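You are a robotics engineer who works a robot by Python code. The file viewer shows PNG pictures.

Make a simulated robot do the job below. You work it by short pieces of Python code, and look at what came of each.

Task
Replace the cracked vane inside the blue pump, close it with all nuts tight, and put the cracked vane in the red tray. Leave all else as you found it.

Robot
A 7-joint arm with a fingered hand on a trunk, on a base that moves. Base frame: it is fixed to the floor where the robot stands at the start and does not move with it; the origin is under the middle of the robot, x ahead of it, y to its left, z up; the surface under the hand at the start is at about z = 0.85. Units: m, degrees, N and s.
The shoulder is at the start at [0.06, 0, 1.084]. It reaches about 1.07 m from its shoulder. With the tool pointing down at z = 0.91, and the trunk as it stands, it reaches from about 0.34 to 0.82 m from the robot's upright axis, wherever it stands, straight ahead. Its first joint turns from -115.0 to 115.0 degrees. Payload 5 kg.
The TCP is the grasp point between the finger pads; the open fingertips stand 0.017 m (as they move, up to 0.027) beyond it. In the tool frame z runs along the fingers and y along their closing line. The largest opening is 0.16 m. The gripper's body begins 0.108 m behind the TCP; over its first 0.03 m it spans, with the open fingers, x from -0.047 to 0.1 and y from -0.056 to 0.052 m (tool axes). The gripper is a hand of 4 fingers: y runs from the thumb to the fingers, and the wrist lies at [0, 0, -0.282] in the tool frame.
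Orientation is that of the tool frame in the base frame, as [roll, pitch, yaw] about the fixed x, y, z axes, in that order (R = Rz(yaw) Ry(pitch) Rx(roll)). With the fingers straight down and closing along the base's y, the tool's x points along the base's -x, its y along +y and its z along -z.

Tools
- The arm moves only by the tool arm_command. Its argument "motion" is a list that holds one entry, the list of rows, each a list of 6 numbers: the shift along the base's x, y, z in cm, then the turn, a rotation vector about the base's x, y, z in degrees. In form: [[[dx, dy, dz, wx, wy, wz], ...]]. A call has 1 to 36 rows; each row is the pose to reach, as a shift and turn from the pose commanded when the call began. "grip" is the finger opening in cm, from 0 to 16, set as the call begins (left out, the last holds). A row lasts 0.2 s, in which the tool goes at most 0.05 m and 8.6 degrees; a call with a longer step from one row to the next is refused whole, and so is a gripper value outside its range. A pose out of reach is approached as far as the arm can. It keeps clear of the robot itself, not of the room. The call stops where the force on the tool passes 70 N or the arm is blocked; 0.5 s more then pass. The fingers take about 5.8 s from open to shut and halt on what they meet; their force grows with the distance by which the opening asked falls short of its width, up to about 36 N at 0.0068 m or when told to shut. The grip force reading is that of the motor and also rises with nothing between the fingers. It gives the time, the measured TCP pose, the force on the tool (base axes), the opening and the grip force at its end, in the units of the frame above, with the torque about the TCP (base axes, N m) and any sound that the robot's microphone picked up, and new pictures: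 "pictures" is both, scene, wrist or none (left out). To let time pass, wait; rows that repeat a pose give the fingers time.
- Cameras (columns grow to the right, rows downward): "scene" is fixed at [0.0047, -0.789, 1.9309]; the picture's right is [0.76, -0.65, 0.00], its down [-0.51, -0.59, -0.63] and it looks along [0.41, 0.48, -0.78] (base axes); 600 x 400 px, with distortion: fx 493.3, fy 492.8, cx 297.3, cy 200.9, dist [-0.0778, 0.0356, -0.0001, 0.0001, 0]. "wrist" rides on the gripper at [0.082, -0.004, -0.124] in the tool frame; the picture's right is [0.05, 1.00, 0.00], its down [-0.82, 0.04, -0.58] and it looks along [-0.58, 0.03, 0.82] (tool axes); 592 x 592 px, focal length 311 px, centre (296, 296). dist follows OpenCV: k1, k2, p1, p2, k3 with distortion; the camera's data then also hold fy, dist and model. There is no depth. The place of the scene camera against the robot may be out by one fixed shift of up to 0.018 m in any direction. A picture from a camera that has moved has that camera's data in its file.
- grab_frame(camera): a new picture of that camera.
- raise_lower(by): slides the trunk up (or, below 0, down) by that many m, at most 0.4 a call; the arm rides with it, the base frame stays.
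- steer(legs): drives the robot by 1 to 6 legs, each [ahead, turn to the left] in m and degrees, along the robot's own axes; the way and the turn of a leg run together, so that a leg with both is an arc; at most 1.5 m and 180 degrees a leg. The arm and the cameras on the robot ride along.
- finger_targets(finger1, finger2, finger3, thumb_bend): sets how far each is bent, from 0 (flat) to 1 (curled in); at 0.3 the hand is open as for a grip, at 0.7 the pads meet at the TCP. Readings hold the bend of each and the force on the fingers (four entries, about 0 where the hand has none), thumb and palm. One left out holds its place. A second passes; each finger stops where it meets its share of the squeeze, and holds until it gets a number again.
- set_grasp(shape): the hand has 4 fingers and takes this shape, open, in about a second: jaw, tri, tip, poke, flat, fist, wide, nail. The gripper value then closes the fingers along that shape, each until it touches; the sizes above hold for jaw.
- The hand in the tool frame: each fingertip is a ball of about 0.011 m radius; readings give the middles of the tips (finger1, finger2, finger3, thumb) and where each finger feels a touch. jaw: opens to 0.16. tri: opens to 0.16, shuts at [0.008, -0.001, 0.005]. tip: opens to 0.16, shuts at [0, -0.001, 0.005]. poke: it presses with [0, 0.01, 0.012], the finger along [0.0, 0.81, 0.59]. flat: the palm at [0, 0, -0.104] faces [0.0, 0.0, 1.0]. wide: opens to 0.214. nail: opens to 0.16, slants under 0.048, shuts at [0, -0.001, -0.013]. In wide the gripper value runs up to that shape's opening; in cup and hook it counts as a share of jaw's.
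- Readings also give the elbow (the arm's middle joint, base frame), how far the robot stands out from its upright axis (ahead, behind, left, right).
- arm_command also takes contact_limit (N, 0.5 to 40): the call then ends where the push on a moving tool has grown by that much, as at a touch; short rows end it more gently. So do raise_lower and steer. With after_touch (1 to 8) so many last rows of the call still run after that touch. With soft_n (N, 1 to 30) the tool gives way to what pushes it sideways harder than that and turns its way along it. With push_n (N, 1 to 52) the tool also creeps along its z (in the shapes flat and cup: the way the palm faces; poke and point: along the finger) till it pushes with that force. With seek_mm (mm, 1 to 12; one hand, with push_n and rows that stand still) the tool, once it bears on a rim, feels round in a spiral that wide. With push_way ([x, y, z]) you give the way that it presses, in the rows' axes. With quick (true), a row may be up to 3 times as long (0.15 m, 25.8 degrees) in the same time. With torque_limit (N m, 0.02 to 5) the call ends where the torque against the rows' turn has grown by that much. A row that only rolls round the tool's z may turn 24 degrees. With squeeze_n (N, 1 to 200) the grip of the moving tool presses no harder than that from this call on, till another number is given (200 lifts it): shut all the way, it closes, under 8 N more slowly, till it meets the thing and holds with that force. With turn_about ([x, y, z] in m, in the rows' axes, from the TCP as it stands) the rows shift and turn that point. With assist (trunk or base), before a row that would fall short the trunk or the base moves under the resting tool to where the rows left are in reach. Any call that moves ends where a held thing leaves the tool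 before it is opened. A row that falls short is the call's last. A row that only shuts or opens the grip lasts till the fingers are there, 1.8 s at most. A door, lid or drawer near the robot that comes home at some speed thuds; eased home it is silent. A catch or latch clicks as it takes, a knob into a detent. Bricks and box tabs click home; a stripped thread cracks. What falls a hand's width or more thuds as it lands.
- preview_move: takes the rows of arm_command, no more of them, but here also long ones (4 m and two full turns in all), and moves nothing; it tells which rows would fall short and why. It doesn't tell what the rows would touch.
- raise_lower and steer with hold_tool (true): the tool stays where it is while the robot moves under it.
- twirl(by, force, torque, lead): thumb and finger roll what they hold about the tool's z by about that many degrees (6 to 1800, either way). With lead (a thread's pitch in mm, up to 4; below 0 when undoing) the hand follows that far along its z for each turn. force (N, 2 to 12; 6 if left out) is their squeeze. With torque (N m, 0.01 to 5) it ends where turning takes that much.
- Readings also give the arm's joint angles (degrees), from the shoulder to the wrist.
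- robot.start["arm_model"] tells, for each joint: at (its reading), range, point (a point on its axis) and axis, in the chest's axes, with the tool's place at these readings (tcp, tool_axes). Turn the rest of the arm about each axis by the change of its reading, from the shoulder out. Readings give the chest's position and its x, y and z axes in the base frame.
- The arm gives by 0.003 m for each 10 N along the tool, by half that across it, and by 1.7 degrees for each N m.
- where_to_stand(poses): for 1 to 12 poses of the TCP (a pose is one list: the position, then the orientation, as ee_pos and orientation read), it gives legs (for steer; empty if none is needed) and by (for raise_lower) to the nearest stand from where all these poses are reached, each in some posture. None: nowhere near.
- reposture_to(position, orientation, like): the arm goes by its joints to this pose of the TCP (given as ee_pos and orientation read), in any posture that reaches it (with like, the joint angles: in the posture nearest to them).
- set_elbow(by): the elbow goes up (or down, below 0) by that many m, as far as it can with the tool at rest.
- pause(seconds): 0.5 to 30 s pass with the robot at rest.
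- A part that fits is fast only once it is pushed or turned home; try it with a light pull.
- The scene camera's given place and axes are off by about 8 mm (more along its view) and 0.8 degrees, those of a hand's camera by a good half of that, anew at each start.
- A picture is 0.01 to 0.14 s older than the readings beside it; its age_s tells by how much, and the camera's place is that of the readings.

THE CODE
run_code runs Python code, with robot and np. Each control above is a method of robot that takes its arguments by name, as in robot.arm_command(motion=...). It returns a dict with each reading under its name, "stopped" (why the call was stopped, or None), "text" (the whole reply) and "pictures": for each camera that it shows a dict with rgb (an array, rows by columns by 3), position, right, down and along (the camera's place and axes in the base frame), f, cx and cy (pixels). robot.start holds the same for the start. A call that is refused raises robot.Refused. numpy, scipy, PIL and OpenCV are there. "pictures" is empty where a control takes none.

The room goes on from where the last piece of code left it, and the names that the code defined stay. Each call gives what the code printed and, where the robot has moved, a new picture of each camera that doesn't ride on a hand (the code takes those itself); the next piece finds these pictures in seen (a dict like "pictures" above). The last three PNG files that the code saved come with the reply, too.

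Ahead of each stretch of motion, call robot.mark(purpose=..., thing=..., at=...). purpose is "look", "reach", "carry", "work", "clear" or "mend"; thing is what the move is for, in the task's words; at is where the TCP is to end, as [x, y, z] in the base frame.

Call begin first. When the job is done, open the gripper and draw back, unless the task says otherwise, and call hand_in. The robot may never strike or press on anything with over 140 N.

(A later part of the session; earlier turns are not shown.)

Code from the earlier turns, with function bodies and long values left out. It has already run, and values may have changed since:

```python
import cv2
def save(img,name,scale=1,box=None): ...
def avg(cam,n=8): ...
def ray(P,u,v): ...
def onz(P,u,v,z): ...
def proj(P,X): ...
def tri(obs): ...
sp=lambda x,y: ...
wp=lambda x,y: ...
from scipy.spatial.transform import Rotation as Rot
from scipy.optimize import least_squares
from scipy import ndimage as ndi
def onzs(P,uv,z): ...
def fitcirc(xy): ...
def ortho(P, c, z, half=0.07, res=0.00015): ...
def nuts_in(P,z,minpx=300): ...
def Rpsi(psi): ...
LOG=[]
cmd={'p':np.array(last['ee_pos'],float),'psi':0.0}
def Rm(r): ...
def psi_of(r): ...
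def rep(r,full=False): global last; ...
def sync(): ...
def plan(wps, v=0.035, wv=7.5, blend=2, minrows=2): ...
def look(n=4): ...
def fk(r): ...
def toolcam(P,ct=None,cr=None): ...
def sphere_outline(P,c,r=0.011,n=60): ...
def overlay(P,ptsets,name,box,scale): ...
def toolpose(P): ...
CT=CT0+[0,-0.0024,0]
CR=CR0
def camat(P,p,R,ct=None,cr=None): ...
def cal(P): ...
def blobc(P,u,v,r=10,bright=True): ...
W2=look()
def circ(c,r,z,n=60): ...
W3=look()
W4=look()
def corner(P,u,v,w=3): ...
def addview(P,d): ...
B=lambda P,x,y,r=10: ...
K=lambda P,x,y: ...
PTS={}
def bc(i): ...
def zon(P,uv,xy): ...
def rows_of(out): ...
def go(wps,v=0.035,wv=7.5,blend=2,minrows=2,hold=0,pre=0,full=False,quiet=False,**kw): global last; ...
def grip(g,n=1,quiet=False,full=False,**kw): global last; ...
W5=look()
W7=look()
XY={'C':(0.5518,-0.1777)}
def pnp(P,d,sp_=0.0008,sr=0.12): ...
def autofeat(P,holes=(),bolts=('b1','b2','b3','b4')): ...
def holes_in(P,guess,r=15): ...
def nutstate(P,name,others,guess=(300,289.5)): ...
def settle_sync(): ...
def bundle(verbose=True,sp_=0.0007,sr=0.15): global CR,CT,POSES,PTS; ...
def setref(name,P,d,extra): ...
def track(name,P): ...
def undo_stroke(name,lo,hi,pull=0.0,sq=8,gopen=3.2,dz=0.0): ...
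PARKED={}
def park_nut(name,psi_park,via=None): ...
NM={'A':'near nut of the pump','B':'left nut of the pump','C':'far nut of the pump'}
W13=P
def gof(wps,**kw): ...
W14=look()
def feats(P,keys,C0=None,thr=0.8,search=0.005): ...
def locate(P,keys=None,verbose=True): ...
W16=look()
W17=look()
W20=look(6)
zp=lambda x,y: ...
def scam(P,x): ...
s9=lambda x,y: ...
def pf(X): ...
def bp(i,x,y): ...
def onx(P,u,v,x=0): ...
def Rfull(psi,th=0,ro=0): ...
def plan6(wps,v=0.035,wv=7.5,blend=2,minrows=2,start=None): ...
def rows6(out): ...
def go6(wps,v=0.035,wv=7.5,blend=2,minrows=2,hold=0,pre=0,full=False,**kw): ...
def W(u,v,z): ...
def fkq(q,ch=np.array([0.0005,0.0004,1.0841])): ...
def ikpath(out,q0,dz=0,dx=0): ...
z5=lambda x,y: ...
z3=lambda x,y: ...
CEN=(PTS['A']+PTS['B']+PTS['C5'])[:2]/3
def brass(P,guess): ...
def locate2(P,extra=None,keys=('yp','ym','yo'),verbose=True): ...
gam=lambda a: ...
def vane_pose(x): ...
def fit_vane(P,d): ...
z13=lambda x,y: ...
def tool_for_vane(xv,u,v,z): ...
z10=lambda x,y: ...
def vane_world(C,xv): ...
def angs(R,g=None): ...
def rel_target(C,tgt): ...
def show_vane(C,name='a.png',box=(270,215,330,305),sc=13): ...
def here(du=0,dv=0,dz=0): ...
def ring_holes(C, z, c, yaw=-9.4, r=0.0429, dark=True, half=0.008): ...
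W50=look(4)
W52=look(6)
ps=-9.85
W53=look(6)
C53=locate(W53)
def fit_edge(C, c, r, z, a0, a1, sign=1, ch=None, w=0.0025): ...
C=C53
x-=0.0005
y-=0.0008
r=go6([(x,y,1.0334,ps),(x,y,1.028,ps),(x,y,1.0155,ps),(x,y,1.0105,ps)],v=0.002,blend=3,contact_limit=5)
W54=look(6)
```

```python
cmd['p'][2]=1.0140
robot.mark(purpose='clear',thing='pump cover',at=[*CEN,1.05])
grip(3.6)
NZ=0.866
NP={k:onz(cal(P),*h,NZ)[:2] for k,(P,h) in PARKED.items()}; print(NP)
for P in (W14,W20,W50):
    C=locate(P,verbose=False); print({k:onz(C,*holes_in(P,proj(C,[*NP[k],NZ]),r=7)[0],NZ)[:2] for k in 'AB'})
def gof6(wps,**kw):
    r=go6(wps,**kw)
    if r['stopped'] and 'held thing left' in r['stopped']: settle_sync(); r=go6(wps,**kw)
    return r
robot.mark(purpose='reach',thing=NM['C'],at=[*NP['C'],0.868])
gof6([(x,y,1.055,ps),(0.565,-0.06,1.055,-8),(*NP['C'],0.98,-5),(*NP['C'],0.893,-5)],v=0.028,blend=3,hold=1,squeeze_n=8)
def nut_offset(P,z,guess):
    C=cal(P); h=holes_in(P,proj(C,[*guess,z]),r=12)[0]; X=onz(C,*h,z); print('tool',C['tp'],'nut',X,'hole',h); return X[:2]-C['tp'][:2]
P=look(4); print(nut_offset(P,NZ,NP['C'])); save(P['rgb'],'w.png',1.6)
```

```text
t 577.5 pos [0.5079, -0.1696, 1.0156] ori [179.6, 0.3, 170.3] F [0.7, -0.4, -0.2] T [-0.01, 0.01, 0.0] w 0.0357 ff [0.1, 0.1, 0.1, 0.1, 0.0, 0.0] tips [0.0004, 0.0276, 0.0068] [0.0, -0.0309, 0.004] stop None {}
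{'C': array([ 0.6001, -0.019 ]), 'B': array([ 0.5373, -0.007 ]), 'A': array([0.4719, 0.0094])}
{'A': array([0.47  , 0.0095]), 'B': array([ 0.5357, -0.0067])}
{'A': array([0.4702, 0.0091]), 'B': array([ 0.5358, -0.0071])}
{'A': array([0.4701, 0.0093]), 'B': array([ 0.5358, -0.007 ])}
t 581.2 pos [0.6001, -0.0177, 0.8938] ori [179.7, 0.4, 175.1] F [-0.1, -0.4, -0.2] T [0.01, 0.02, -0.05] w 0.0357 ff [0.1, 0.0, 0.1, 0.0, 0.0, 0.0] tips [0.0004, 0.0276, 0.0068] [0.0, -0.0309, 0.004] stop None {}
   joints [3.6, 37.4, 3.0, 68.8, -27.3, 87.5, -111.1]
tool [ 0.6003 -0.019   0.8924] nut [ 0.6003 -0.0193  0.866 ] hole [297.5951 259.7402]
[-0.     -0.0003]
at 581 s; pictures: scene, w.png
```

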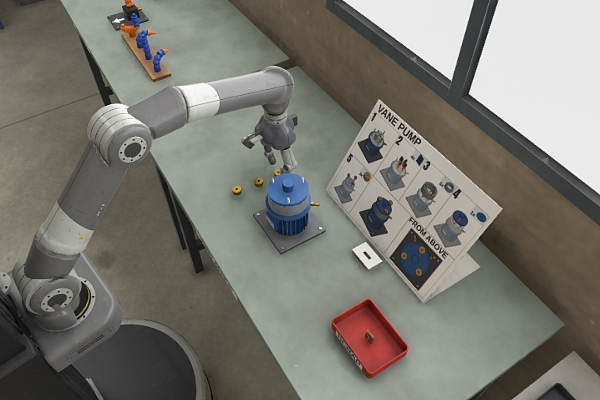

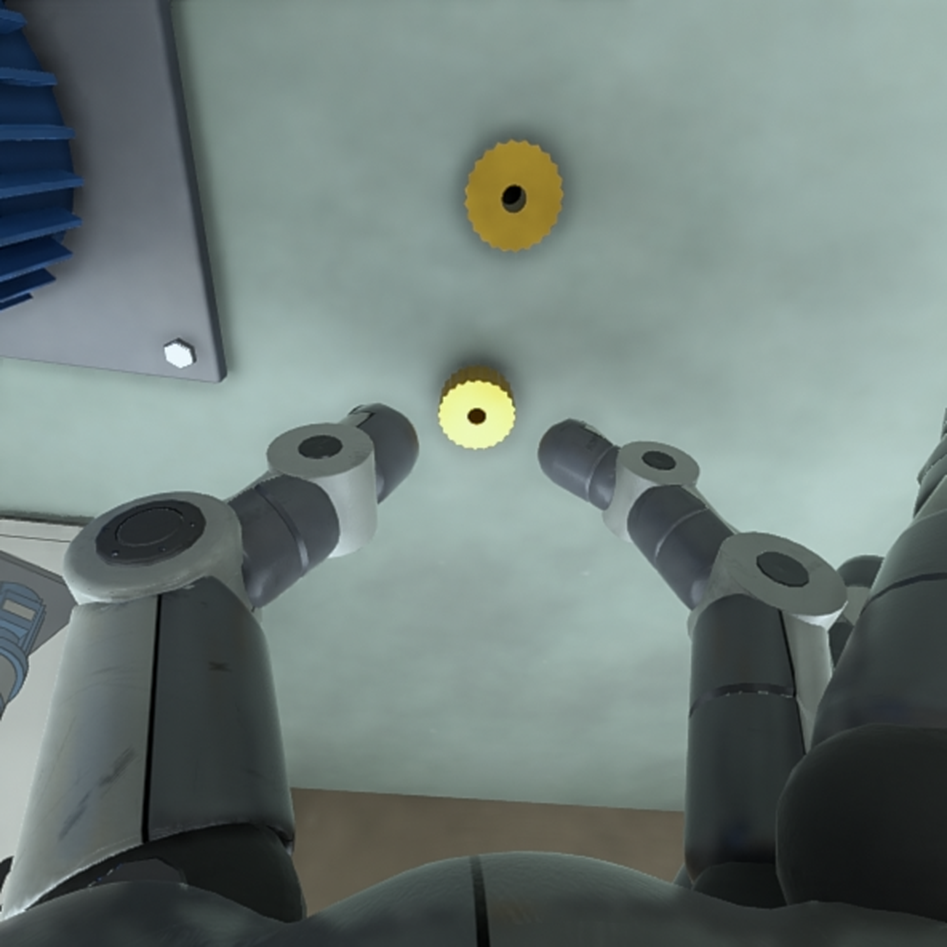

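```python
go6([(NP['C'][0],NP['C'][1]-0.0003,0.8682,-5)],v=0.005,blend=2,grip=3.2)
Pa=look(3); print(toolpose(Pa)[0],holes_in(Pa,[(300,286)]))
g=grip(1.6,squeeze_n=10); print(g.get('touch'))
Pb=look(3); print(toolpose(Pb)[0],holes_in(Pb,[(300,286)]))
ST={'C':np.array([0.5520,-0.1769]),'B':np.array([0.4945,-0.1297]),'A':np.array([0.4826,-0.2029])}
robot.mark(purpose='carry',thing=NM['C'],at=[*ST['C'],1.017])
x,y=ST['C']+[-0.0004,0.0003]
r=go6([(*NP['C'],0.97,0),(0.575,-0.09,1.055,14),(x,y,1.05,27),(x,y,1.030,27)],v=0.025,blend=3,hold=1); print(r.get('touch'))
Pc=look(6); Cc=locate(Pc); print(holes_in(Pc,[(300,286)]))
save(np.hstack([P['rgb'][235:325,250:350] for P in (Pa,Pb,Pc)]),'a.png',5); save(Pc['rgb'],'w.png',1.6)
```

```text
t 582.9 pos [0.6007, -0.0192, 0.8682] ori [179.7, 0.4, 175.1] F [0.3, 0.3, 0.6] T [-0.04, 0.03, -0.02] w 0.0319 ff [0.0, 0.1, 0.1, 0.0, 1.2, 0.1] tips [0.0, 0.0259, 0.0055] [0.0005, -0.0289, 0.0041] stop None {}
   joints [3.8, 38.4, 3.3, 70.8, -26.1, 83.6, -109.6]
[ 0.6004 -0.0189  0.8691] [[299.48   285.0386]]
t 584.2 pos [0.6007, -0.0192, 0.8677] ori [179.7, 0.4, 175.1] F [0.8, -0.1, 0.2] T [-0.04, 0.05, 0.02] w 0.0236 ff [0.1, 5.5, 0.1, 0.1, 6.3, 0.0] tips [0.0, 0.0213, 0.0062] [0.0, -0.023, 0.0041] stop None {}
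[None, [0.0019, 0.0127, 0.0059], None, [0.0011, -0.0129, 0.0055]]
[ 0.6006 -0.0201  0.8677] [[300.4604 284.8396]]
t 588.4 pos [0.5502, -0.1767, 1.03] ori [179.8, 0.0, -153.0] F [-0.7, -0.5, -1.4] T [-0.01, 0.01, -0.01] w 0.0232 ff [0.1, 4.0, 0.1, 0.1, 4.1, 0.0] tips [0.0, 0.0213, 0.0062] [0.0003, -0.0237, 0.0034] stop None {}
   joints [19.4, 32.5, 5.5, 57.0, -38.7, 110.6, -167.4]
[None, [0.0018, 0.0132, 0.0057], None, [0.0009, -0.0131, 0.0045]]
located [ 0.5511 -0.1769  1.0302] [ 179.89   -0.21 -153.07] reading [ 0.5516 -0.1771  1.0298] ['b4', 'c4', 'h1', 'h3'] 0.75
[[299.933 283.955]]
at 588 s; pictures: scene, a.png, w.png
```

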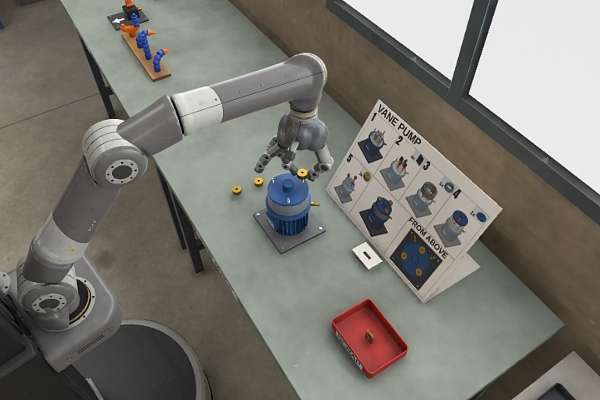

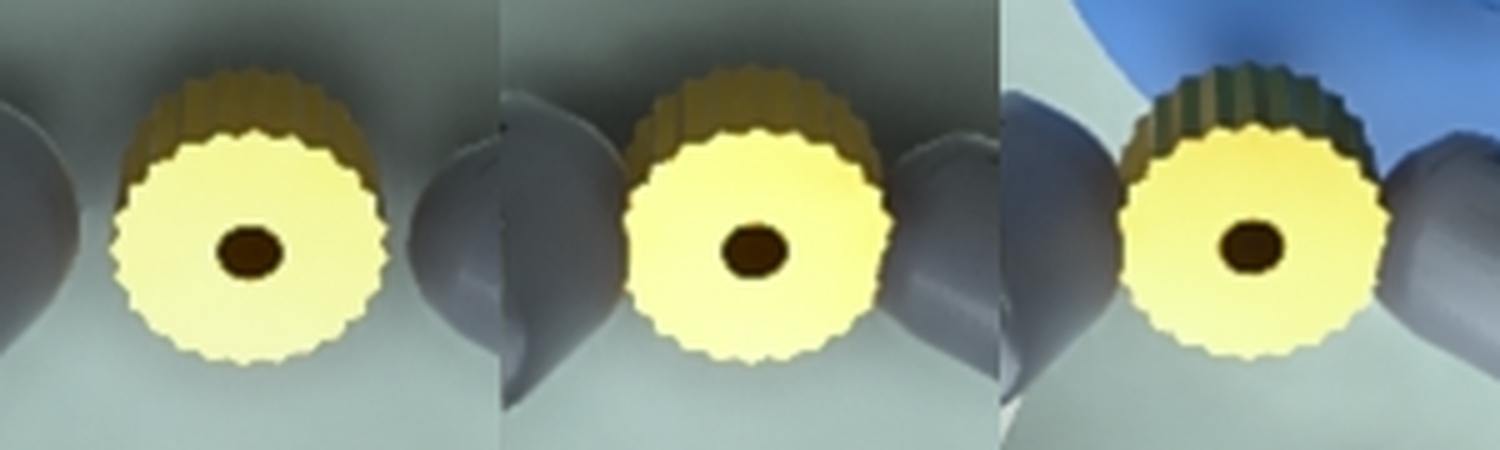

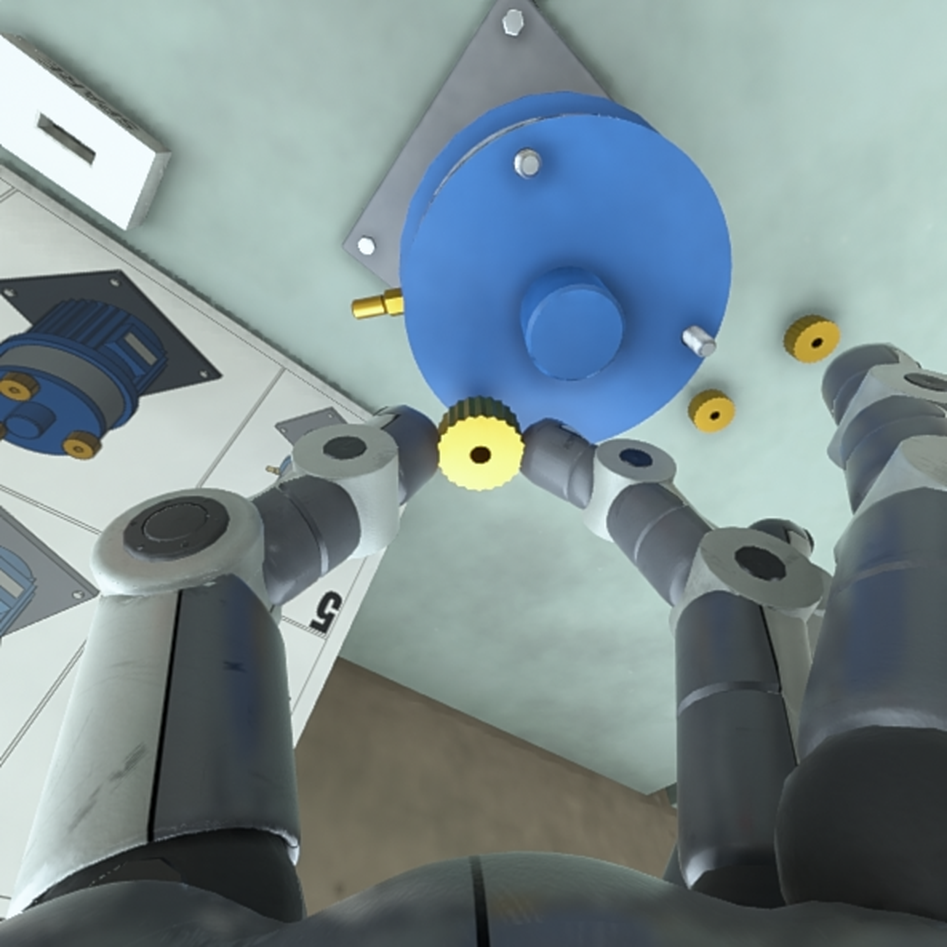

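```python
def rim_points(C,z=0.9945,r=0.0505,w=0.003):
    im=C['rgb'].astype(np.float32); g=(im[...,2]-im[...,0])/(im.sum(2)+1); pts=[]
    cam=C['position'][:2]-CEN
    for a in np.radians(np.arange(0,360,4)):
        n=np.array([np.cos(a),np.sin(a)])
        if n@cam>r-0.004: continue      # side of the cover shows here
        rr=r+np.linspace(-w,w,61); uv=proj(C,np.c_[CEN[0]+rr*n[0],CEN[1]+rr*n[1],np.full(61,z)])
        s=ndi.map_coordinates(g,[uv[:,1],uv[:,0]],order=1)
        if s[:12].min()>0.12 and abs(s[-12:]).max()<0.045:
            gl=ndi.map_coordinates(im[...,0],[uv[:,1],uv[:,0]],order=3)
            if gl[-12:].mean()-gl[:12].mean()<25: continue
            k=np.argmax(np.gradient(ndi.gaussian_filter1d(gl,2))); pts.append(uv[k])
    return np.array(pts)
def locate3(P,extra=None,verbose=True):
    C=locate(P,keys=['b1','b2','b3','b4','c1','c2','c3','c4','h1','h2','h3','pBL'],verbose=False); d=dict(C['d']); d.update(extra or {}); ks=list(d)
    rim=rim_points(C); p0,R0_=toolpose(P)
    f=lambda x:camat(P,p0+x[:3]*1e-3,Rot.from_rotvec(np.radians(x[3:]))*R0_)
    def res(x):
        Cx=f(x); e=(np.hypot(*(onzs(Cx,rim,0.9945)[:,:2]-CEN).T)-0.0503)/0.0006 if len(rim) else []
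        return np.r_[x[:3]/0.8,x[3:]/0.15,((proj(Cx,np.array([PTS[k] for k in ks]))-np.array([d[k] for k in ks]))/.4).ravel() if ks else [],e]
    s=least_squares(res,np.zeros(6),loss='soft_l1',f_scale=1); C=f(s.x); C['d']=d
    if verbose: print('located',C['tp'],C['tR'].as_euler('xyz',degrees=True).round(2),'cmd',cmd['p'],ks,'rim',len(rim),np.median(abs(s.fun[-len(rim):]))*0.6)
    return C
def nut_top(C,zg):
    o=[o for o in nuts_in(C,zg) if abs(o[2][0]-300)<12 and abs(o[2][1]-286)<14]; return o[0][0] if o else None
for P,nm in ((W4,'C'),(W7,'C'),(W13,'A')):
    C=locate3(P); print(zon(C,holes_in(P,[(300,288)])[0],ST[nm]))
Cc=locate3(Pc); print([proj(Cc,PTS[k])*1.6+.8 for k in('sA','sB')])
h=holes_in(Pc,[(300,286)])[0]
for dz in(-0.001,-0.0022,-0.0035): print(dz,onz(Cc,*h,Cc['tp'][2]+dz)[:2]-ST['C'],nut_top(Cc,Cc['tp'][2]+dz))
C=cal(Pa); print(nut_top(C,C['tp'][2]-0.0022)); C=bc(2); print(nut_top(C,PTS['C'][2]),PTS['C'],C['tp'])
```

```text
located [ 0.5525 -0.1773  1.013 ] [ 178.85    0.43 -150.11] cmd [ 0.5516 -0.1766  1.03  ] ['b4', 'c4', 'h1'] rim 32 0.053936341831900554
(np.float64(1.0139017832815354), np.float64(0.00028629659225812607))
located [ 0.5527 -0.1772  1.0124] [ 179.68   -0.39 -145.13] cmd [ 0.5516 -0.1766  1.03  ] ['b1', 'b4', 'c4', 'h1'] rim 31 0.12348184323935502
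(np.float64(1.0141962338791304), np.float64(0.0002565454864736282))
located [ 0.482  -0.2027  1.0106] [179.58  -0.28  95.29] cmd [ 0.5516 -0.1766  1.03  ] ['b1', 'b2', 'c1', 'c3', 'h1', 'h2', 'pBL'] rim 31 0.30161709059158
(np.float64(1.0118403124000177), np.float64(0.0004918623399737905))
located [ 0.5516 -0.1765  1.0287] [-179.95   -0.32 -153.13] cmd [ 0.5516 -0.1766  1.03  ] ['b4', 'c4', 'h1', 'h3'] rim 41 0.07168791205146297
[array([[527.6137, 165.0778]]), array([[708.6103, 348.947 ]])]
-0.001 [-0.0015  0.0005] [ 0.5503 -0.1765  0.0126]
-0.0022 [-0.0008  0.0009] [ 0.551  -0.1761  0.0128]
-0.0035 [-0.0001  0.0014] [ 0.5517 -0.1757  0.0129]
[ 0.6008 -0.0184  0.0128]
[ 0.5512 -0.1769  0.0124] [ 0.5517 -0.1769  1.0122] [ 0.5531 -0.1784  1.0117]
at 588 s; pictures: none, as the robot has not moved
```

```python
x+=0.0009; y-=0.0006
r=go6([(x,y,1.0285,27),(x,y,1.0135,27)],v=0.001,blend=3,contact_limit=2.0); print(r.get('touch'))
Pd=look(6); Cd=locate3(Pd); h=holes_in(Pd,[(300,286)])[0]; print(h,zon(Cd,h,ST['C']))
save(np.hstack([P['rgb'][235:325,250:350] for P in (Pc,Pd)]),'a.png',7)
```

```text
t 592.5 pos [0.5527, -0.1764, 1.0166] ori [179.8, 0.0, -153.0] F [1.0, 2.0, -0.5] T [0.05, 0.01, 0.0] w 0.0226 ff [0.1, 5.5, 0.1, 0.1, 4.3, 0.1] tips [0.0, 0.0213, 0.0062] [0.0002, -0.023, 0.0032] stop stopped in row 18: the force on the tool changed by as much as was asked; the commanded pose now lies on the row's line, as far along as the tool got {}
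   joints [19.6, 32.5, 5.8, 59.0, -37.4, 107.8, -166.0]
[None, [0.0012, 0.0132, 0.0068], None, [-0.0003, -0.0128, 0.0039]]
located [ 0.5532 -0.1764  1.0154] [ 179.95   -0.24 -153.17] cmd [ 0.5525 -0.1772  1.0166] ['b4', 'c4', 'h1'] rim 38 0.05608532529503483
[299.7349 284.6826] (np.float64(1.0157356600778125), np.float64(0.000408544246564932))
at 593 s; pictures: scene, a.png
```

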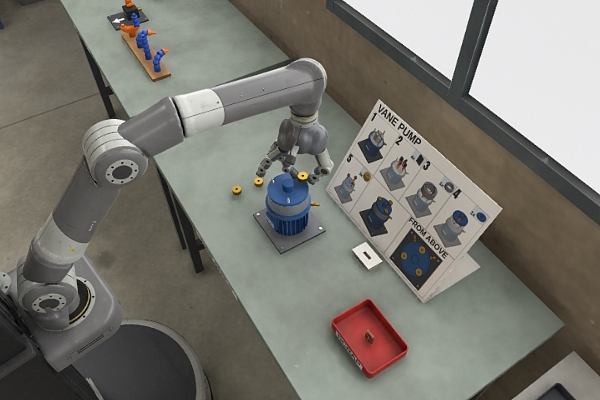

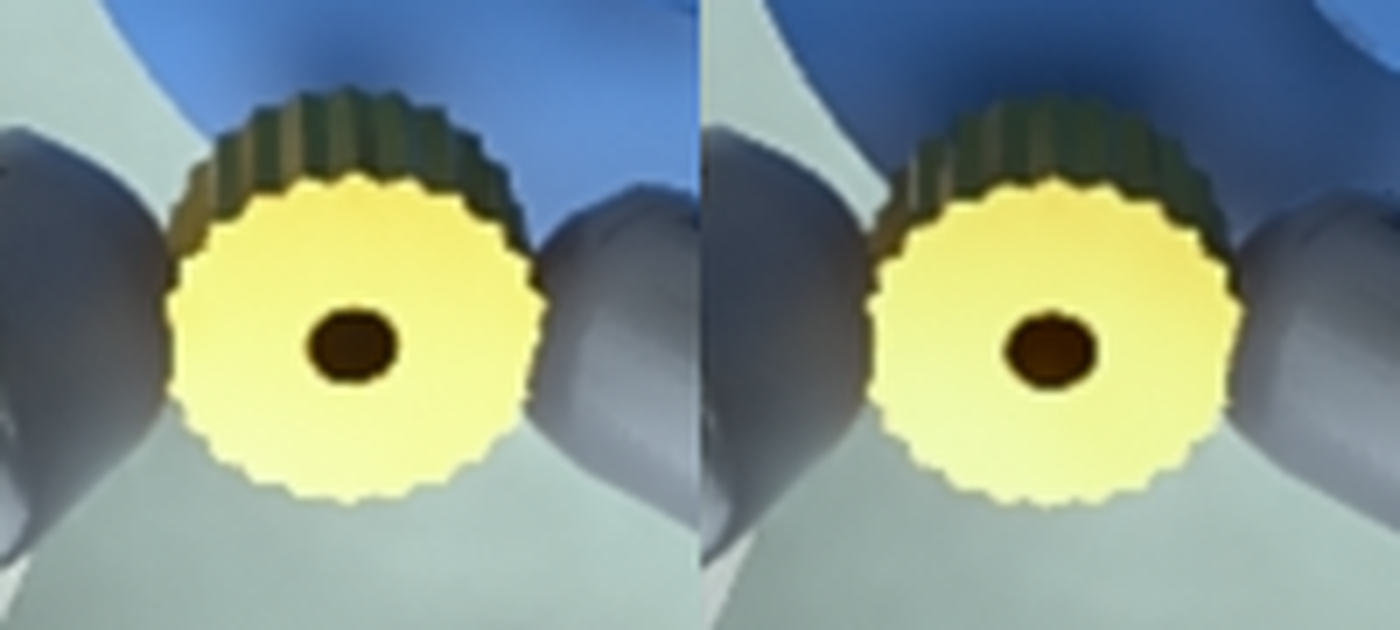

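```python
robot.mark(purpose='work',thing=NM['C'],at=[*ST['C'],1.0125])
XY['C']=(0.5520,-0.1770); SEAT=1.0117; done={'C':84.}
cmd['p'][2]=1.0162
r=go6([(x,y,1.0153,-57)],wv=14,blend=1,torque_limit=0.2)
def quiet6(wps,**kw):
    import io,contextlib
    with contextlib.redirect_stdout(io.StringIO()): r=go6(wps,**kw)
    if r['stopped']: print('STOP',r['stopped'],r['orientation'],r['wrist_torque'])
    return r
def height(name,P):
    C=locate3(P,verbose=False); h=holes_in(P,[(299.5,287)])[0]; z,e=zon(C,h,ST[name]); return (z-SEAT)*1e3,h,C
def zfor(name): return max(SEAT+0.004-done[name]/360e3+0.0002,1.0128)
def run_stroke(name,lo,hi,sq=8):
    xy=XY[name]
    b=quiet6([(*xy,zfor(name),hi)],wv=22,blend=1,pre=1,grip=3.2,pictures='wrist'); f0=max(b['finger forces'])
    up,h,C=height(name,b['pictures']['wrist']); ex=4-done[name]/360
    g=grip(1.6,squeeze_n=sq,quiet=True); done[name]+=hi-lo
    r=quiet6([(*xy,zfor(name),lo)],wv=22,blend=1,torque_limit=0.2)
    print(name,'before: up %.2f exp %.2f'%(up,ex),'hole',h.round(1),'tool',C['tp'],'free',f0,'| done',done[name],'t',r['t'],'F',r['wrist_force'],'Tz',r['wrist_torque'][2],r['finger forces'][:5],[l for l in r['text'].split('\n') if 'sound' in l or 'heard' in l])
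    return r,up-ex
for i in range(4):
    r,e=run_stroke('C',-57,27)
    if r['stopped'] or abs(e)>1.2: break
P=look(3); save(P['rgb'],'a.png',4,(150,150,400,350))
```

```text
t 594.4 pos [0.5522, -0.1766, 1.0179] ori [179.7, -0.2, 123.2] F [-0.5, -0.2, 0.5] T [0.02, 0.01, 0.0] w 0.0218 ff [0.0, 8.5, 0.0, 0.0, 9.6, 0.1] tips [0.0, 0.0213, 0.0062] [0.0002, -0.023, 0.0032] stop None {}
   joints [11.7, 32.4, -8.5, 59.4, -29.4, 107.2, -86.2]
C before: up 3.77 exp 3.77 hole [297.8 286.9] tool [ 0.552  -0.1761  1.0147] free 0.1 | done 168.0 t 599.5 F [-0.9, -0.6, 0.7] Tz 0.05 [0.1, 6.1, 0.0, 0.0, 7.3] []
C before: up 3.44 exp 3.53 hole [298.9 287.3] tool [ 0.5521 -0.1766  1.0141] free 0.0 | done 252.0 t 604.6 F [-0.3, 1.6, 0.0] Tz 0.02 [0.1, 7.2, 0.0, 0.1, 7.3] []
C before: up 3.34 exp 3.30 hole [300.4 287.7] tool [ 0.5523 -0.1773  1.014 ] free 0.1 | done 336.0 t 609.5 F [-1.5, 0.1, 0.2] Tz 0.05 [0.1, 6.2, 0.0, 0.1, 7.3] []
C before: up 2.95 exp 3.07 hole [299.5 285.9] tool [ 0.5527 -0.1765  1.014 ] free 0.1 | done 420.0 t 614.5 F [1.6, -1.2, -0.2] Tz 0.03 [0.0, 6.8, 0.0, 0.1, 6.9] []
at 614 s; pictures: scene, a.png
```

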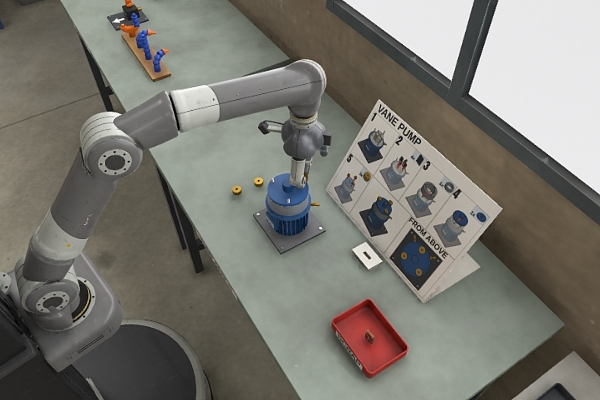

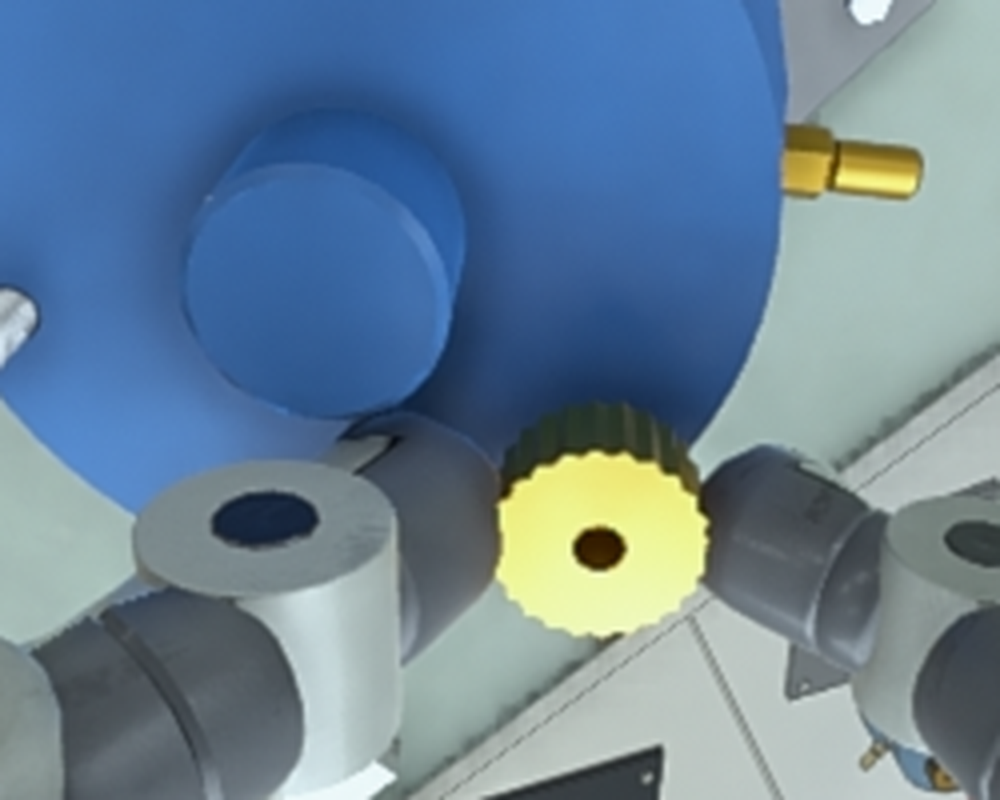

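```python
while done['C']+84<=1360:
    r,e=run_stroke('C',-57,27)
    if r['stopped'] or abs(e)>0.8: break
```

```text
C before: up 2.72 exp 2.83 hole [300.  286.2] tool [ 0.5527 -0.1769  1.0138] free 0.1 | done 504.0 t 619.5 F [-0.7, 1.9, 0.4] Tz 0.03 [0.0, 6.6, 0.0, 0.1, 6.8] []
C before: up 2.45 exp 2.60 hole [299.9 286.3] tool [ 0.5525 -0.177   1.0139] free 0.1 | done 588.0 t 624.5 F [0.0, 0.2, -0.7] Tz 0.0 [0.0, 5.9, 0.0, 0.0, 6.2] []
C before: up 2.30 exp 2.37 hole [299.5 286.1] tool [ 0.5524 -0.1768  1.0138] free 0.0 | done 672.0 t 629.5 F [-0.2, 0.1, 0.2] Tz 0.02 [0.1, 6.6, 0.0, 0.0, 6.9] []
C before: up 2.11 exp 2.13 hole [298.3 285.9] tool [ 0.5522 -0.1762  1.0136] free 0.1 | done 756.0 t 634.5 F [1.3, 1.0, 0.5] Tz 0.05 [0.0, 7.0, 0.1, 0.0, 5.9] []
C before: up 1.78 exp 1.90 hole [299.4 288.2] tool [ 0.5517 -0.1771  1.0127] free 0.1 | done 840.0 t 640.3 F [-1.0, 1.0, -0.6] Tz 0.02 [0.1, 6.5, 0.1, 0.0, 5.6] []
C before: up 1.77 exp 1.67 hole [301.4 285.9] tool [ 0.5527 -0.1776  1.0136] free 0.1 | done 924.0 t 646.1 F [3.0, 1.2, 0.4] Tz 0.05 [0.1, 7.8, 0.0, 0.0, 5.6] []
C before: up 1.58 exp 1.43 hole [298. 288.] tool [ 0.5514 -0.1765  1.0126] free 0.1 | done 1008.0 t 651.2 F [1.8, 2.0, -0.2] Tz 0.05 [0.0, 8.0, 0.1, 0.0, 5.6] []
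C before: up 1.06 exp 1.20 hole [298.1 288.2] tool [ 0.5513 -0.1767  1.0122] free 0.1 | done 1092.0 t 656.9 F [0.5, 1.9, 0.1] Tz 0.02 [0.0, 7.4, 0.0, 0.1, 5.7] []
C before: up 1.00 exp 0.97 hole [299. 286.] tool [ 0.5522 -0.1767  1.0129] free 0.1 | done 1176.0 t 662.2 F [1.1, 2.1, -1.0] Tz 0.03 [0.0, 7.6, 0.0, 0.1, 5.9] []
C before: up 0.69 exp 0.73 hole [299.9 286.9] tool [ 0.552  -0.1772  1.0124] free 0.1 | done 1260.0 t 667.5 F [0.3, 0.5, -0.2] Tz 0.01 [0.0, 7.0, 0.0, 0.0, 5.8] []
C before: up 0.51 exp 0.50 hole [299.1 285.2] tool [ 0.5528 -0.1763  1.0119] free 0.4 | done 1344.0 t 674.1 F [1.1, -0.9, -1.6] Tz 0.07 [0.1, 5.9, 0.0, 0.1, 5.4] []
at 674 s; pictures: scene
```

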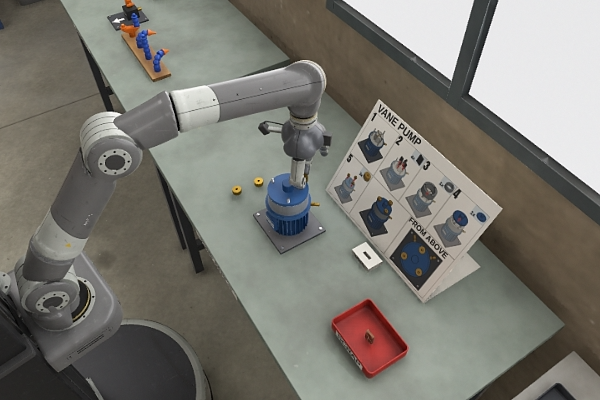

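```python
def knurl(P,n=24):
    T=toolcam(P,CT,CR); h=holes_in(P,[(299.5,287)])[0]; o,d=ray(T,*h); c=o+d*(0.0005-o[2])/d[2]
    a=np.radians(np.r_[np.arange(-52.5,52.5,.5),np.arange(127.5,232.5,.5)]); im=P['rgb'].astype(float); g=im[...,0]+im[...,1]-1.3*im[...,2]
    uv=proj(T,c+0.0126*np.c_[np.cos(a),np.sin(a),0*a]); s=ndi.map_coordinates(g,[uv[:,1],uv[:,0]],order=3); s=s-ndi.uniform_filter1d(s,30)
    sp_={k:abs((s*np.exp(-1j*k*a)).sum()) for k in range(18,36)}; k=max(sp_,key=sp_.get); z=(s*np.exp(-1j*n*a)).sum()
    return k,round(float(-np.degrees(np.angle(z))/n),2)
def snd(r): return [l for l in r['text'].split('\n') if any(w in l.lower() for w in('sound','heard','click','crack','thud'))]
def firm_start(name,hi):
    b=quiet6([(*XY[name],1.0126,hi)],wv=22,blend=1,pre=1,grip=3.2,pictures='wrist'); up,h,C=height(name,b['pictures']['wrist']); print('up %.2f'%up,h,C['tp'],max(b['finger forces']))
    g=grip(1.2,squeeze_n=22,pictures='wrist'); print(knurl(g['pictures']['wrist']))
def firm_turn(name,to,wv,tl):
    p0=cmd['psi']; r=quiet6([(*XY[name],1.0126,to)],wv=wv,blend=1,torque_limit=tl,pictures='wrist'); done[name]+=p0-cmd['psi']
    print('psi cmd %.1f read %.1f'%(cmd['psi'],psi_of(r)),'done %.0f'%done[name],'T',r['wrist_torque'],'F',r['wrist_force'],r['finger forces'][:5],'knurl',knurl(r['pictures']['wrist']),snd(r)); return r
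firm_start('C',27); r=firm_turn('C',-57,6,0.15)
```

```text
up 0.48 [300.101  286.2439] [ 0.5522 -0.1771  1.0123] 0.1
t 677.6 pos [0.55, -0.1772, 1.0136] ori [179.6, 0.1, -153.2] F [-1.9, 0.0, 0.1] T [0.01, 0.06, -0.01] w 0.0218 ff [0.0, 19.2, 0.0, 0.0, 18.6, 0.0] tips [0.0004, 0.02, 0.0056] [-0.0005, -0.0217, 0.0045] stop None {}
(24, -0.89)
psi cmd -57.0 read -57.0 done 1428 T [-0.01, -0.04, -0.05] F [-1.2, 1.3, 0.0] [0.1, 18.7, 0.0, 0.0, 19.0] knurl (24, -6.23) []
at 681 s; pictures: scene
```

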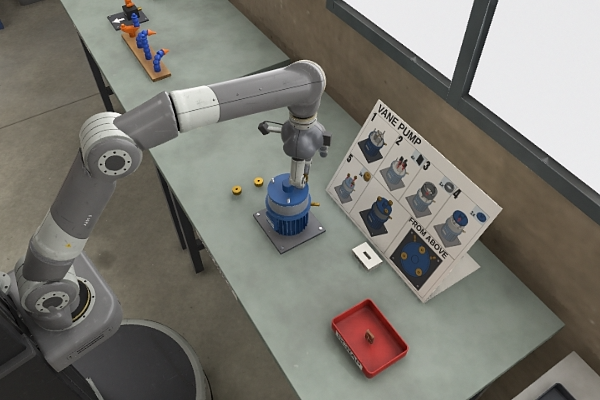

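```python
firm_start('C',27); r=firm_turn('C',-57,4,0.15)
save(r['pictures']['wrist']['rgb'],'a.png',6,(230,220,370,340))
```

```text
up 0.09 [299.098  287.4046] [ 0.5517 -0.177   1.0116] 0.1
t 685.4 pos [0.5519, -0.1777, 1.0128] ori [179.5, 0.0, -152.8] F [-0.2, 1.4, 0.1] T [0.06, 0.07, -0.04] w 0.0186 ff [0.1, 21.7, 0.0, 0.0, 20.2, 0.0] tips [0.0001, 0.0198, 0.0063] [0.0001, -0.0215, 0.0041] stop None {}
(24, 3.66)
psi cmd -57.0 read -56.6 done 1512 T [0.06, -0.03, 0.09] F [1.9, 3.0, -0.3] [0.0, 22.2, 0.0, 0.1, 21.1] knurl (24, 1.64) []
at 690 s; pictures: scene, a.png
```

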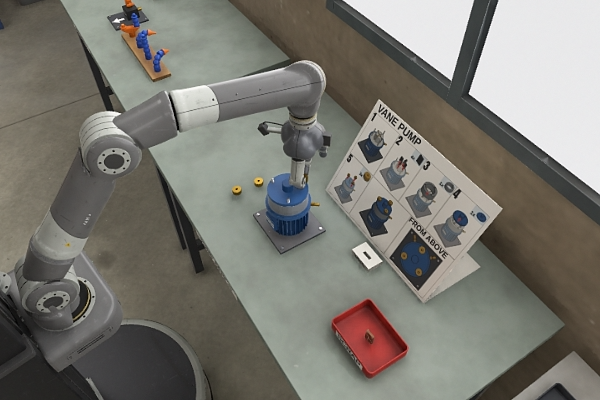

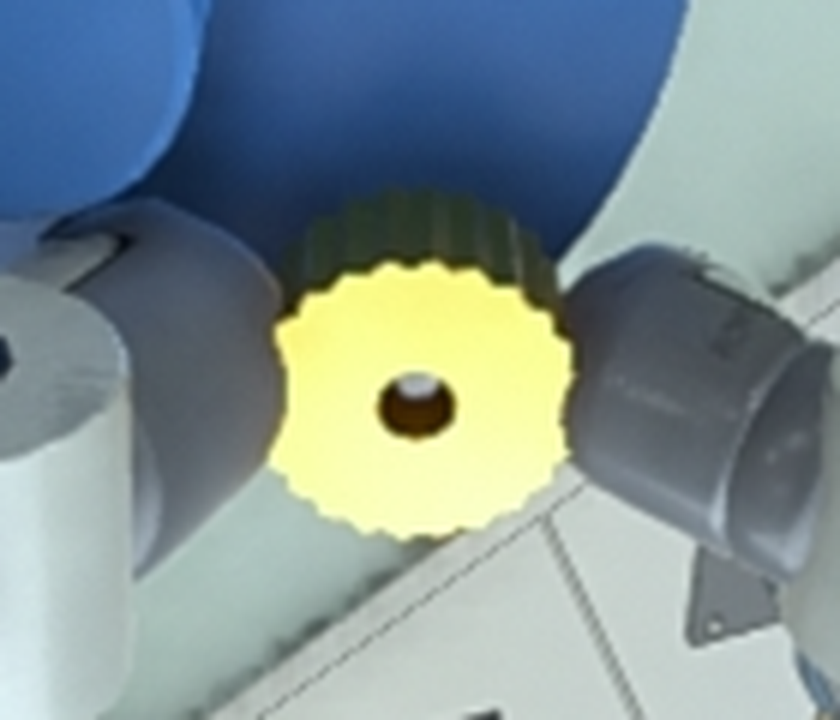

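```python
firm_start('C',27)
for i in range(8):
    r=firm_turn('C',cmd['psi']-10,4,0.3)
    if r['stopped'] or r['wrist_torque'][2]>0.27: break
```

```text
up -0.08 [299.6715 287.4574] [ 0.5522 -0.1778  1.0114] 0.1
t 694.2 pos [0.5508, -0.1766, 1.0128] ori [179.6, 0.3, -152.9] F [-3.1, -0.6, 0.6] T [0.0, 0.09, 0.02] w 0.021 ff [0.0, 19.5, 0.0, 0.1, 18.8, 0.0] tips [0.0, 0.0213, 0.0057] [-0.0005, -0.0215, 0.0041] stop None {}
(24, -4.04)
psi cmd 17.0 read 17.3 done 1522 T [0.0, 0.03, 0.05] F [-1.7, 0.7, 0.3] [0.0, 19.4, 0.1, 0.0, 19.2] knurl (24, -4.55) []
psi cmd 7.0 read 7.2 done 1532 T [0.01, -0.01, 0.05] F [-1.9, 0.5, -1.9] [0.0, 19.7, 0.0, 0.0, 19.0] knurl (24, -4.56) []
psi cmd -3.0 read -2.6 done 1542 T [0.0, 0.01, 0.08] F [-4.6, -0.9, 0.3] [0.0, 19.3, 0.1, 0.0, 19.9] knurl (24, -4.8) []
psi cmd -13.0 read -12.8 done 1552 T [0.01, 0.0, 0.11] F [-4.9, -0.6, -0.1] [0.0, 19.0, 0.1, 0.0, 20.0] knurl (24, -4.88) []
psi cmd -23.0 read -22.7 done 1562 T [0.01, 0.03, 0.1] F [-3.3, -1.9, 0.6] [0.0, 18.9, 0.0, 0.0, 20.8] knurl (24, -5.75) []
psi cmd -33.0 read -32.9 done 1572 T [-0.03, 0.02, 0.14] F [-1.6, 1.3, -0.1] [0.0, 19.4, 0.0, 0.0, 20.0] knurl (24, -6.26) []
psi cmd -43.0 read -42.9 done 1582 T [0.06, 0.05, 0.14] F [-5.7, 0.9, -0.1] [0.0, 18.9, 0.0, 0.0, 22.1] knurl (24, -6.66) []
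psi cmd -53.0 read -52.7 done 1592 T [0.03, -0.01, 0.25] F [-3.9, 1.8, 0.1] [0.0, 19.6, 0.1, 0.0, 21.6] knurl (24, 7.12) []
at 703 s; pictures: scene
```

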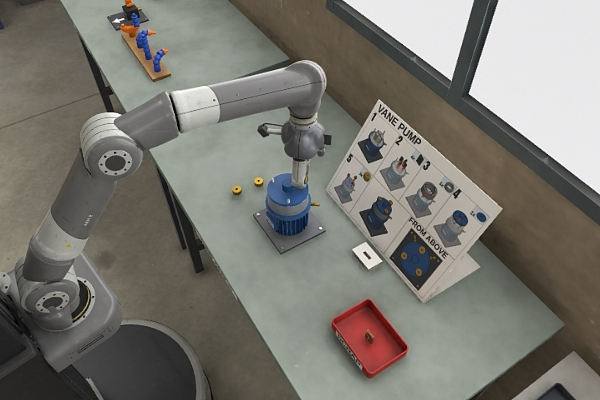

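```python
rs=[x for x in LOG if x['pictures'] and 'wrist' in x['pictures']][-8:]
for P in [W2,W3]+[x['pictures']['wrist'] for x in rs]:
    up,h,C=height('C',P); print('%.2f'%up,h,C['tp'],C['tR'].as_euler('xyz',degrees=True)[2].round(1))
def holecrop(P):
    h=holes_in(P,[(300,286)])[0]; return cv2.getRectSubPix(cv2.resize(P['rgb'],None,fx=16,fy=16,interpolation=cv2.INTER_CUBIC),(400,400),(float((h[0]+.5)*16-.5),float((h[1]+.5)*16-.5)))
save(np.hstack([holecrop(P) for P in (W3,W2,rs[3]['pictures']['wrist'],rs[7]['pictures']['wrist'])]),'a.png')
```

```text
0.42 [301.3168 284.6398] [ 0.5538 -0.1783  1.0108] 169.8
0.50 [297.6016 287.3447] [ 0.552  -0.1767  1.0116] 169.4
0.22 [300.7277 286.8699] [ 0.5525 -0.1782  1.0117] -162.5
0.33 [300.5676 286.875 ] [ 0.5524 -0.1782  1.0116] -172.3
0.36 [300.5226 286.594 ] [ 0.5524 -0.1782  1.0116] 177.9
0.34 [300.3201 286.536 ] [ 0.5523 -0.1782  1.0114] 167.7
0.29 [300.4854 286.9305] [ 0.5518 -0.1783  1.0113] 157.5
0.60 [300.3532 286.8382] [ 0.5518 -0.1785  1.0113] 147.5
0.65 [300.0142 286.2514] [ 0.5518 -0.1785  1.0114] 137.5
1.16 [300.0812 286.1436] [ 0.55   -0.1769  1.0153] 127.6
at 703 s; pictures: a.png
```

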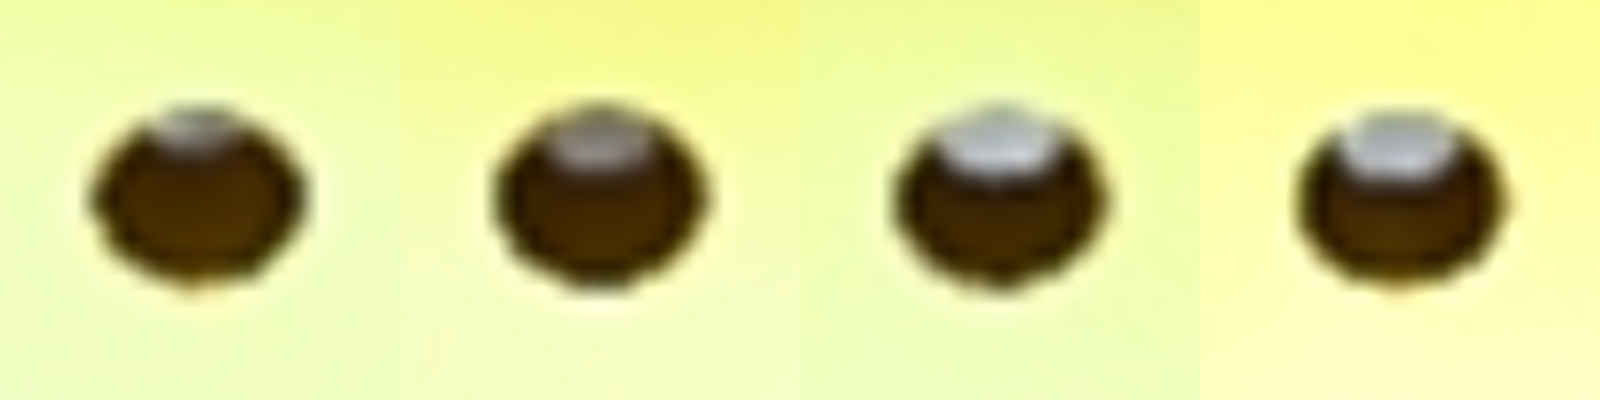

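```python
rows_=[]
for x_ in LOG:
    if x_['pictures'] and 'wrist' in x_['pictures']:
        p=np.array(x_['ee_pos']); nm=min(ST,key=lambda k:np.linalg.norm(ST[k]-p[:2]))
        if p[2]>1.022: continue
        P=x_['pictures']['wrist']; ya=toolpose(P)[1].as_euler('xyz',degrees=True)[2]; k=knurl(P)[1]
        try: up=height(nm,P)[0]
        except Exception: up=np.nan
        rows_.append((nm,x_['t'],ya,k,up)); print(nm,x_['t'],'yaw %.1f'%ya,'knurl',k,'world phase %.1f'%((ya-k)%15),'up %.2f'%up,'Tz',x_['wrist_torque'][2])
for n,P in (('W2',W2),('W3',W3),('W4',W4),('W5',W5),('W7',W7),('W13',W13)):
    ya=toolpose(P)[1].as_euler('xyz',degrees=True)[2]; print(n,'%.1f'%((ya-knurl(P)[1])%15))
```

```text
C 158.2 yaw -144.9 knurl -2.1 world phase 7.2 up 2.77 Tz -0.05
C 163.6 yaw -144.7 knurl -0.99 world phase 6.3 up 2.84 Tz -0.01
C 169.7 yaw -144.9 knurl 1.05 world phase 4.1 up 3.11 Tz -0.05
C 177.1 yaw -149.5 knurl 3.04 world phase 12.5 up 3.48 Tz -0.01
C 182.9 yaw -149.7 knurl -5.59 world phase 5.9 up 3.60 Tz 0.01
C 187.9 yaw -149.7 knurl -0.04 world phase 0.3 up 3.71 Tz -0.01
C 193.2 yaw -149.7 knurl 3.19 world phase 12.1 up 6.50 Tz -0.02
B 209.2 yaw 66.2 knurl 0.45 world phase 5.8 up 1.02 Tz 0.01
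B 213.6 yaw 156.6 knurl 5.72 world phase 0.9 up -0.32 Tz -0.04
B 219.2 yaw 156.2 knurl -7.39 world phase 13.6 up 0.67 Tz -0.02
B 224.8 yaw 156.5 knurl -4.72 world phase 11.2 up 0.37 Tz -0.05
B 230.1 yaw 156.4 knurl -2.81 world phase 9.2 up 0.74 Tz -0.04
B 235.8 yaw 156.4 knurl -1.06 world phase 7.5 up 1.07 Tz -0.04
B 241.1 yaw 156.7 knurl 0.04 world phase 6.6 up 0.96 Tz 0.0
B 246.5 yaw 156.4 knurl 0.99 world phase 5.4 up 1.61 Tz 0.0
B 251.9 yaw 156.4 knurl 1.9 world phase 4.5 up 1.82 Tz -0.01
B 257.5 yaw 156.7 knurl 2.64 world phase 4.0 up 2.13 Tz -0.03
B 262.8 yaw 156.6 knurl 2.7 world phase 3.9 up 2.27 Tz 0.01
B 268.2 yaw 156.5 knurl 2.84 world phase 3.6 up 2.25 Tz 0.01
B 273.7 yaw 156.5 knurl 3.35 world phase 3.1 up 2.85 Tz -0.03
B 279.0 yaw 156.5 knurl 3.57 world phase 2.9 up 3.14 Tz -0.03
B 284.3 yaw 156.5 knurl 3.87 world phase 2.6 up 3.06 Tz -0.01
B 289.7 yaw 156.5 knurl 4.0 world phase 2.5 up 3.72 Tz 0.02
B 295.1 yaw 156.5 knurl 4.18 world phase 2.3 up 3.76 Tz -0.03
B 300.6 yaw 156.3 knurl 3.29 world phase 3.0 up 7.61 Tz 0.04
A 317.1 yaw 5.8 knurl 0.31 world phase 5.5 up 0.82 Tz -0.03
A 325.6 yaw 96.4 knurl 7.13 world phase 14.2 up 0.30 Tz -0.02
A 331.1 yaw 96.2 knurl -5.33 world phase 11.5 up 1.17 Tz -0.05
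A 336.7 yaw 96.2 knurl -3.36 world phase 9.5 up 0.84 Tz -0.06
A 341.9 yaw 96.3 knurl -1.6 world phase 7.9 up 0.99 Tz -0.07
A 347.8 yaw 95.7 knurl -0.64 world phase 6.4 up 1.43 Tz -0.04
A 353.3 yaw 96.1 knurl 0.63 world phase 5.5 up 1.69 Tz -0.04
A 358.8 yaw 96.3 knurl 1.72 world phase 4.5 up 1.92 Tz -0.05
A 364.1 yaw 96.3 knurl 2.71 world phase 3.6 up 2.30 Tz -0.03
A 369.4 yaw 96.3 knurl 3.03 world phase 3.2 up 2.51 Tz -0.04
A 374.8 yaw 96.4 knurl 3.53 world phase 2.9 up 2.29 Tz -0.05
A 380.1 yaw 96.4 knurl 3.94 world phase 2.5 up 2.82 Tz -0.04
A 385.8 yaw 96.0 knurl 3.89 world phase 2.1 up 3.17 Tz -0.03
A 391.9 yaw 96.5 knurl 4.43 world phase 2.0 up 3.47 Tz 0.0
A 397.3 yaw 96.4 knurl 4.61 world phase 1.8 up 3.44 Tz -0.01
A 402.6 yaw 96.3 knurl 4.62 world phase 1.7 up 3.51 Tz -0.05
A 408.0 yaw 96.4 knurl 3.54 world phase 2.8 up 6.08 Tz 0.04
C 596.7 yaw -152.7 knurl 3.39 world phase 8.9 up 3.77 Tz 0.0
C 601.8 yaw -152.9 knurl -4.31 world phase 1.4 up 3.44 Tz -0.02
C 606.8 yaw -152.6 knurl 4.49 world phase 7.9 up 3.34 Tz -0.03
C 611.7 yaw -152.6 knurl -1.87 world phase 14.2 up 2.95 Tz -0.01
C 616.7 yaw -152.7 knurl 3.9 world phase 8.4 up 2.72 Tz -0.02
C 621.7 yaw -152.5 knurl -4.31 world phase 1.8 up 2.45 Tz 0.04
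C 626.8 yaw -152.9 knurl 4.88 world phase 7.3 up 2.30 Tz 0.0
C 631.8 yaw -152.6 knurl -1.05 world phase 13.5 up 2.11 Tz 0.04
C 636.8 yaw -152.8 knurl 4.37 world phase 7.8 up 1.78 Tz -0.01
C 643.3 yaw -153.0 knurl -3.82 world phase 0.8 up 1.77 Tz 0.01
C 648.4 yaw -152.7 knurl 5.58 world phase 6.7 up 1.58 Tz -0.01
C 653.7 yaw -152.8 knurl -0.53 world phase 12.8 up 1.06 Tz 0.01
C 659.5 yaw -152.8 knurl 5.3 world phase 6.9 up 1.00 Tz 0.03
C 664.6 yaw -152.8 knurl -2.43 world phase 14.6 up 0.69 Tz 0.03
C 670.4 yaw -153.0 knurl 5.39 world phase 6.6 up 0.51 Tz 0.03
C 676.3 yaw -152.6 knurl -0.33 world phase 12.8 up 0.48 Tz -0.04
C 677.6 yaw -153.0 knurl -0.89 world phase 12.9 up 0.49 Tz -0.01
C 681.1 yaw 123.0 knurl -6.23 world phase 9.2 up 0.07 Tz -0.05
C 684.1 yaw -152.9 knurl 4.33 world phase 7.8 up 0.09 Tz -0.01
C 685.4 yaw -152.9 knurl 3.66 world phase 8.4 up 0.12 Tz -0.04
C 690.1 yaw 123.5 knurl 1.64 world phase 1.8 up 0.77 Tz 0.09
C 692.4 yaw -152.6 knurl -4.31 world phase 1.7 up -0.08 Tz -0.02
C 694.2 yaw -153.0 knurl -4.04 world phase 1.1 up 0.12 Tz 0.02
C 695.3 yaw -162.9 knurl -4.55 world phase 6.7 up 0.22 Tz 0.05
C 696.3 yaw -172.9 knurl -4.56 world phase 11.7 up 0.33 Tz 0.05
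C 697.3 yaw 177.3 knurl -4.8 world phase 2.1 up 0.36 Tz 0.08
C 698.3 yaw 167.1 knurl -4.88 world phase 7.0 up 0.34 Tz 0.11
C 699.4 yaw 157.3 knurl -5.75 world phase 13.0 up 0.29 Tz 0.1
C 700.5 yaw 147.3 knurl -6.26 world phase 3.5 up 0.60 Tz 0.14
C 701.6 yaw 137.0 knurl -6.66 world phase 8.7 up 0.65 Tz 0.14
C 702.6 yaw 127.4 knurl 7.12 world phase 0.3 up 1.16 Tz 0.25
W2 5.2
W3 14.1
W4 9.0
W5 7.9
W7 8.5
W13 2.3
at 703 s; pictures: none, as the robot has not moved
```

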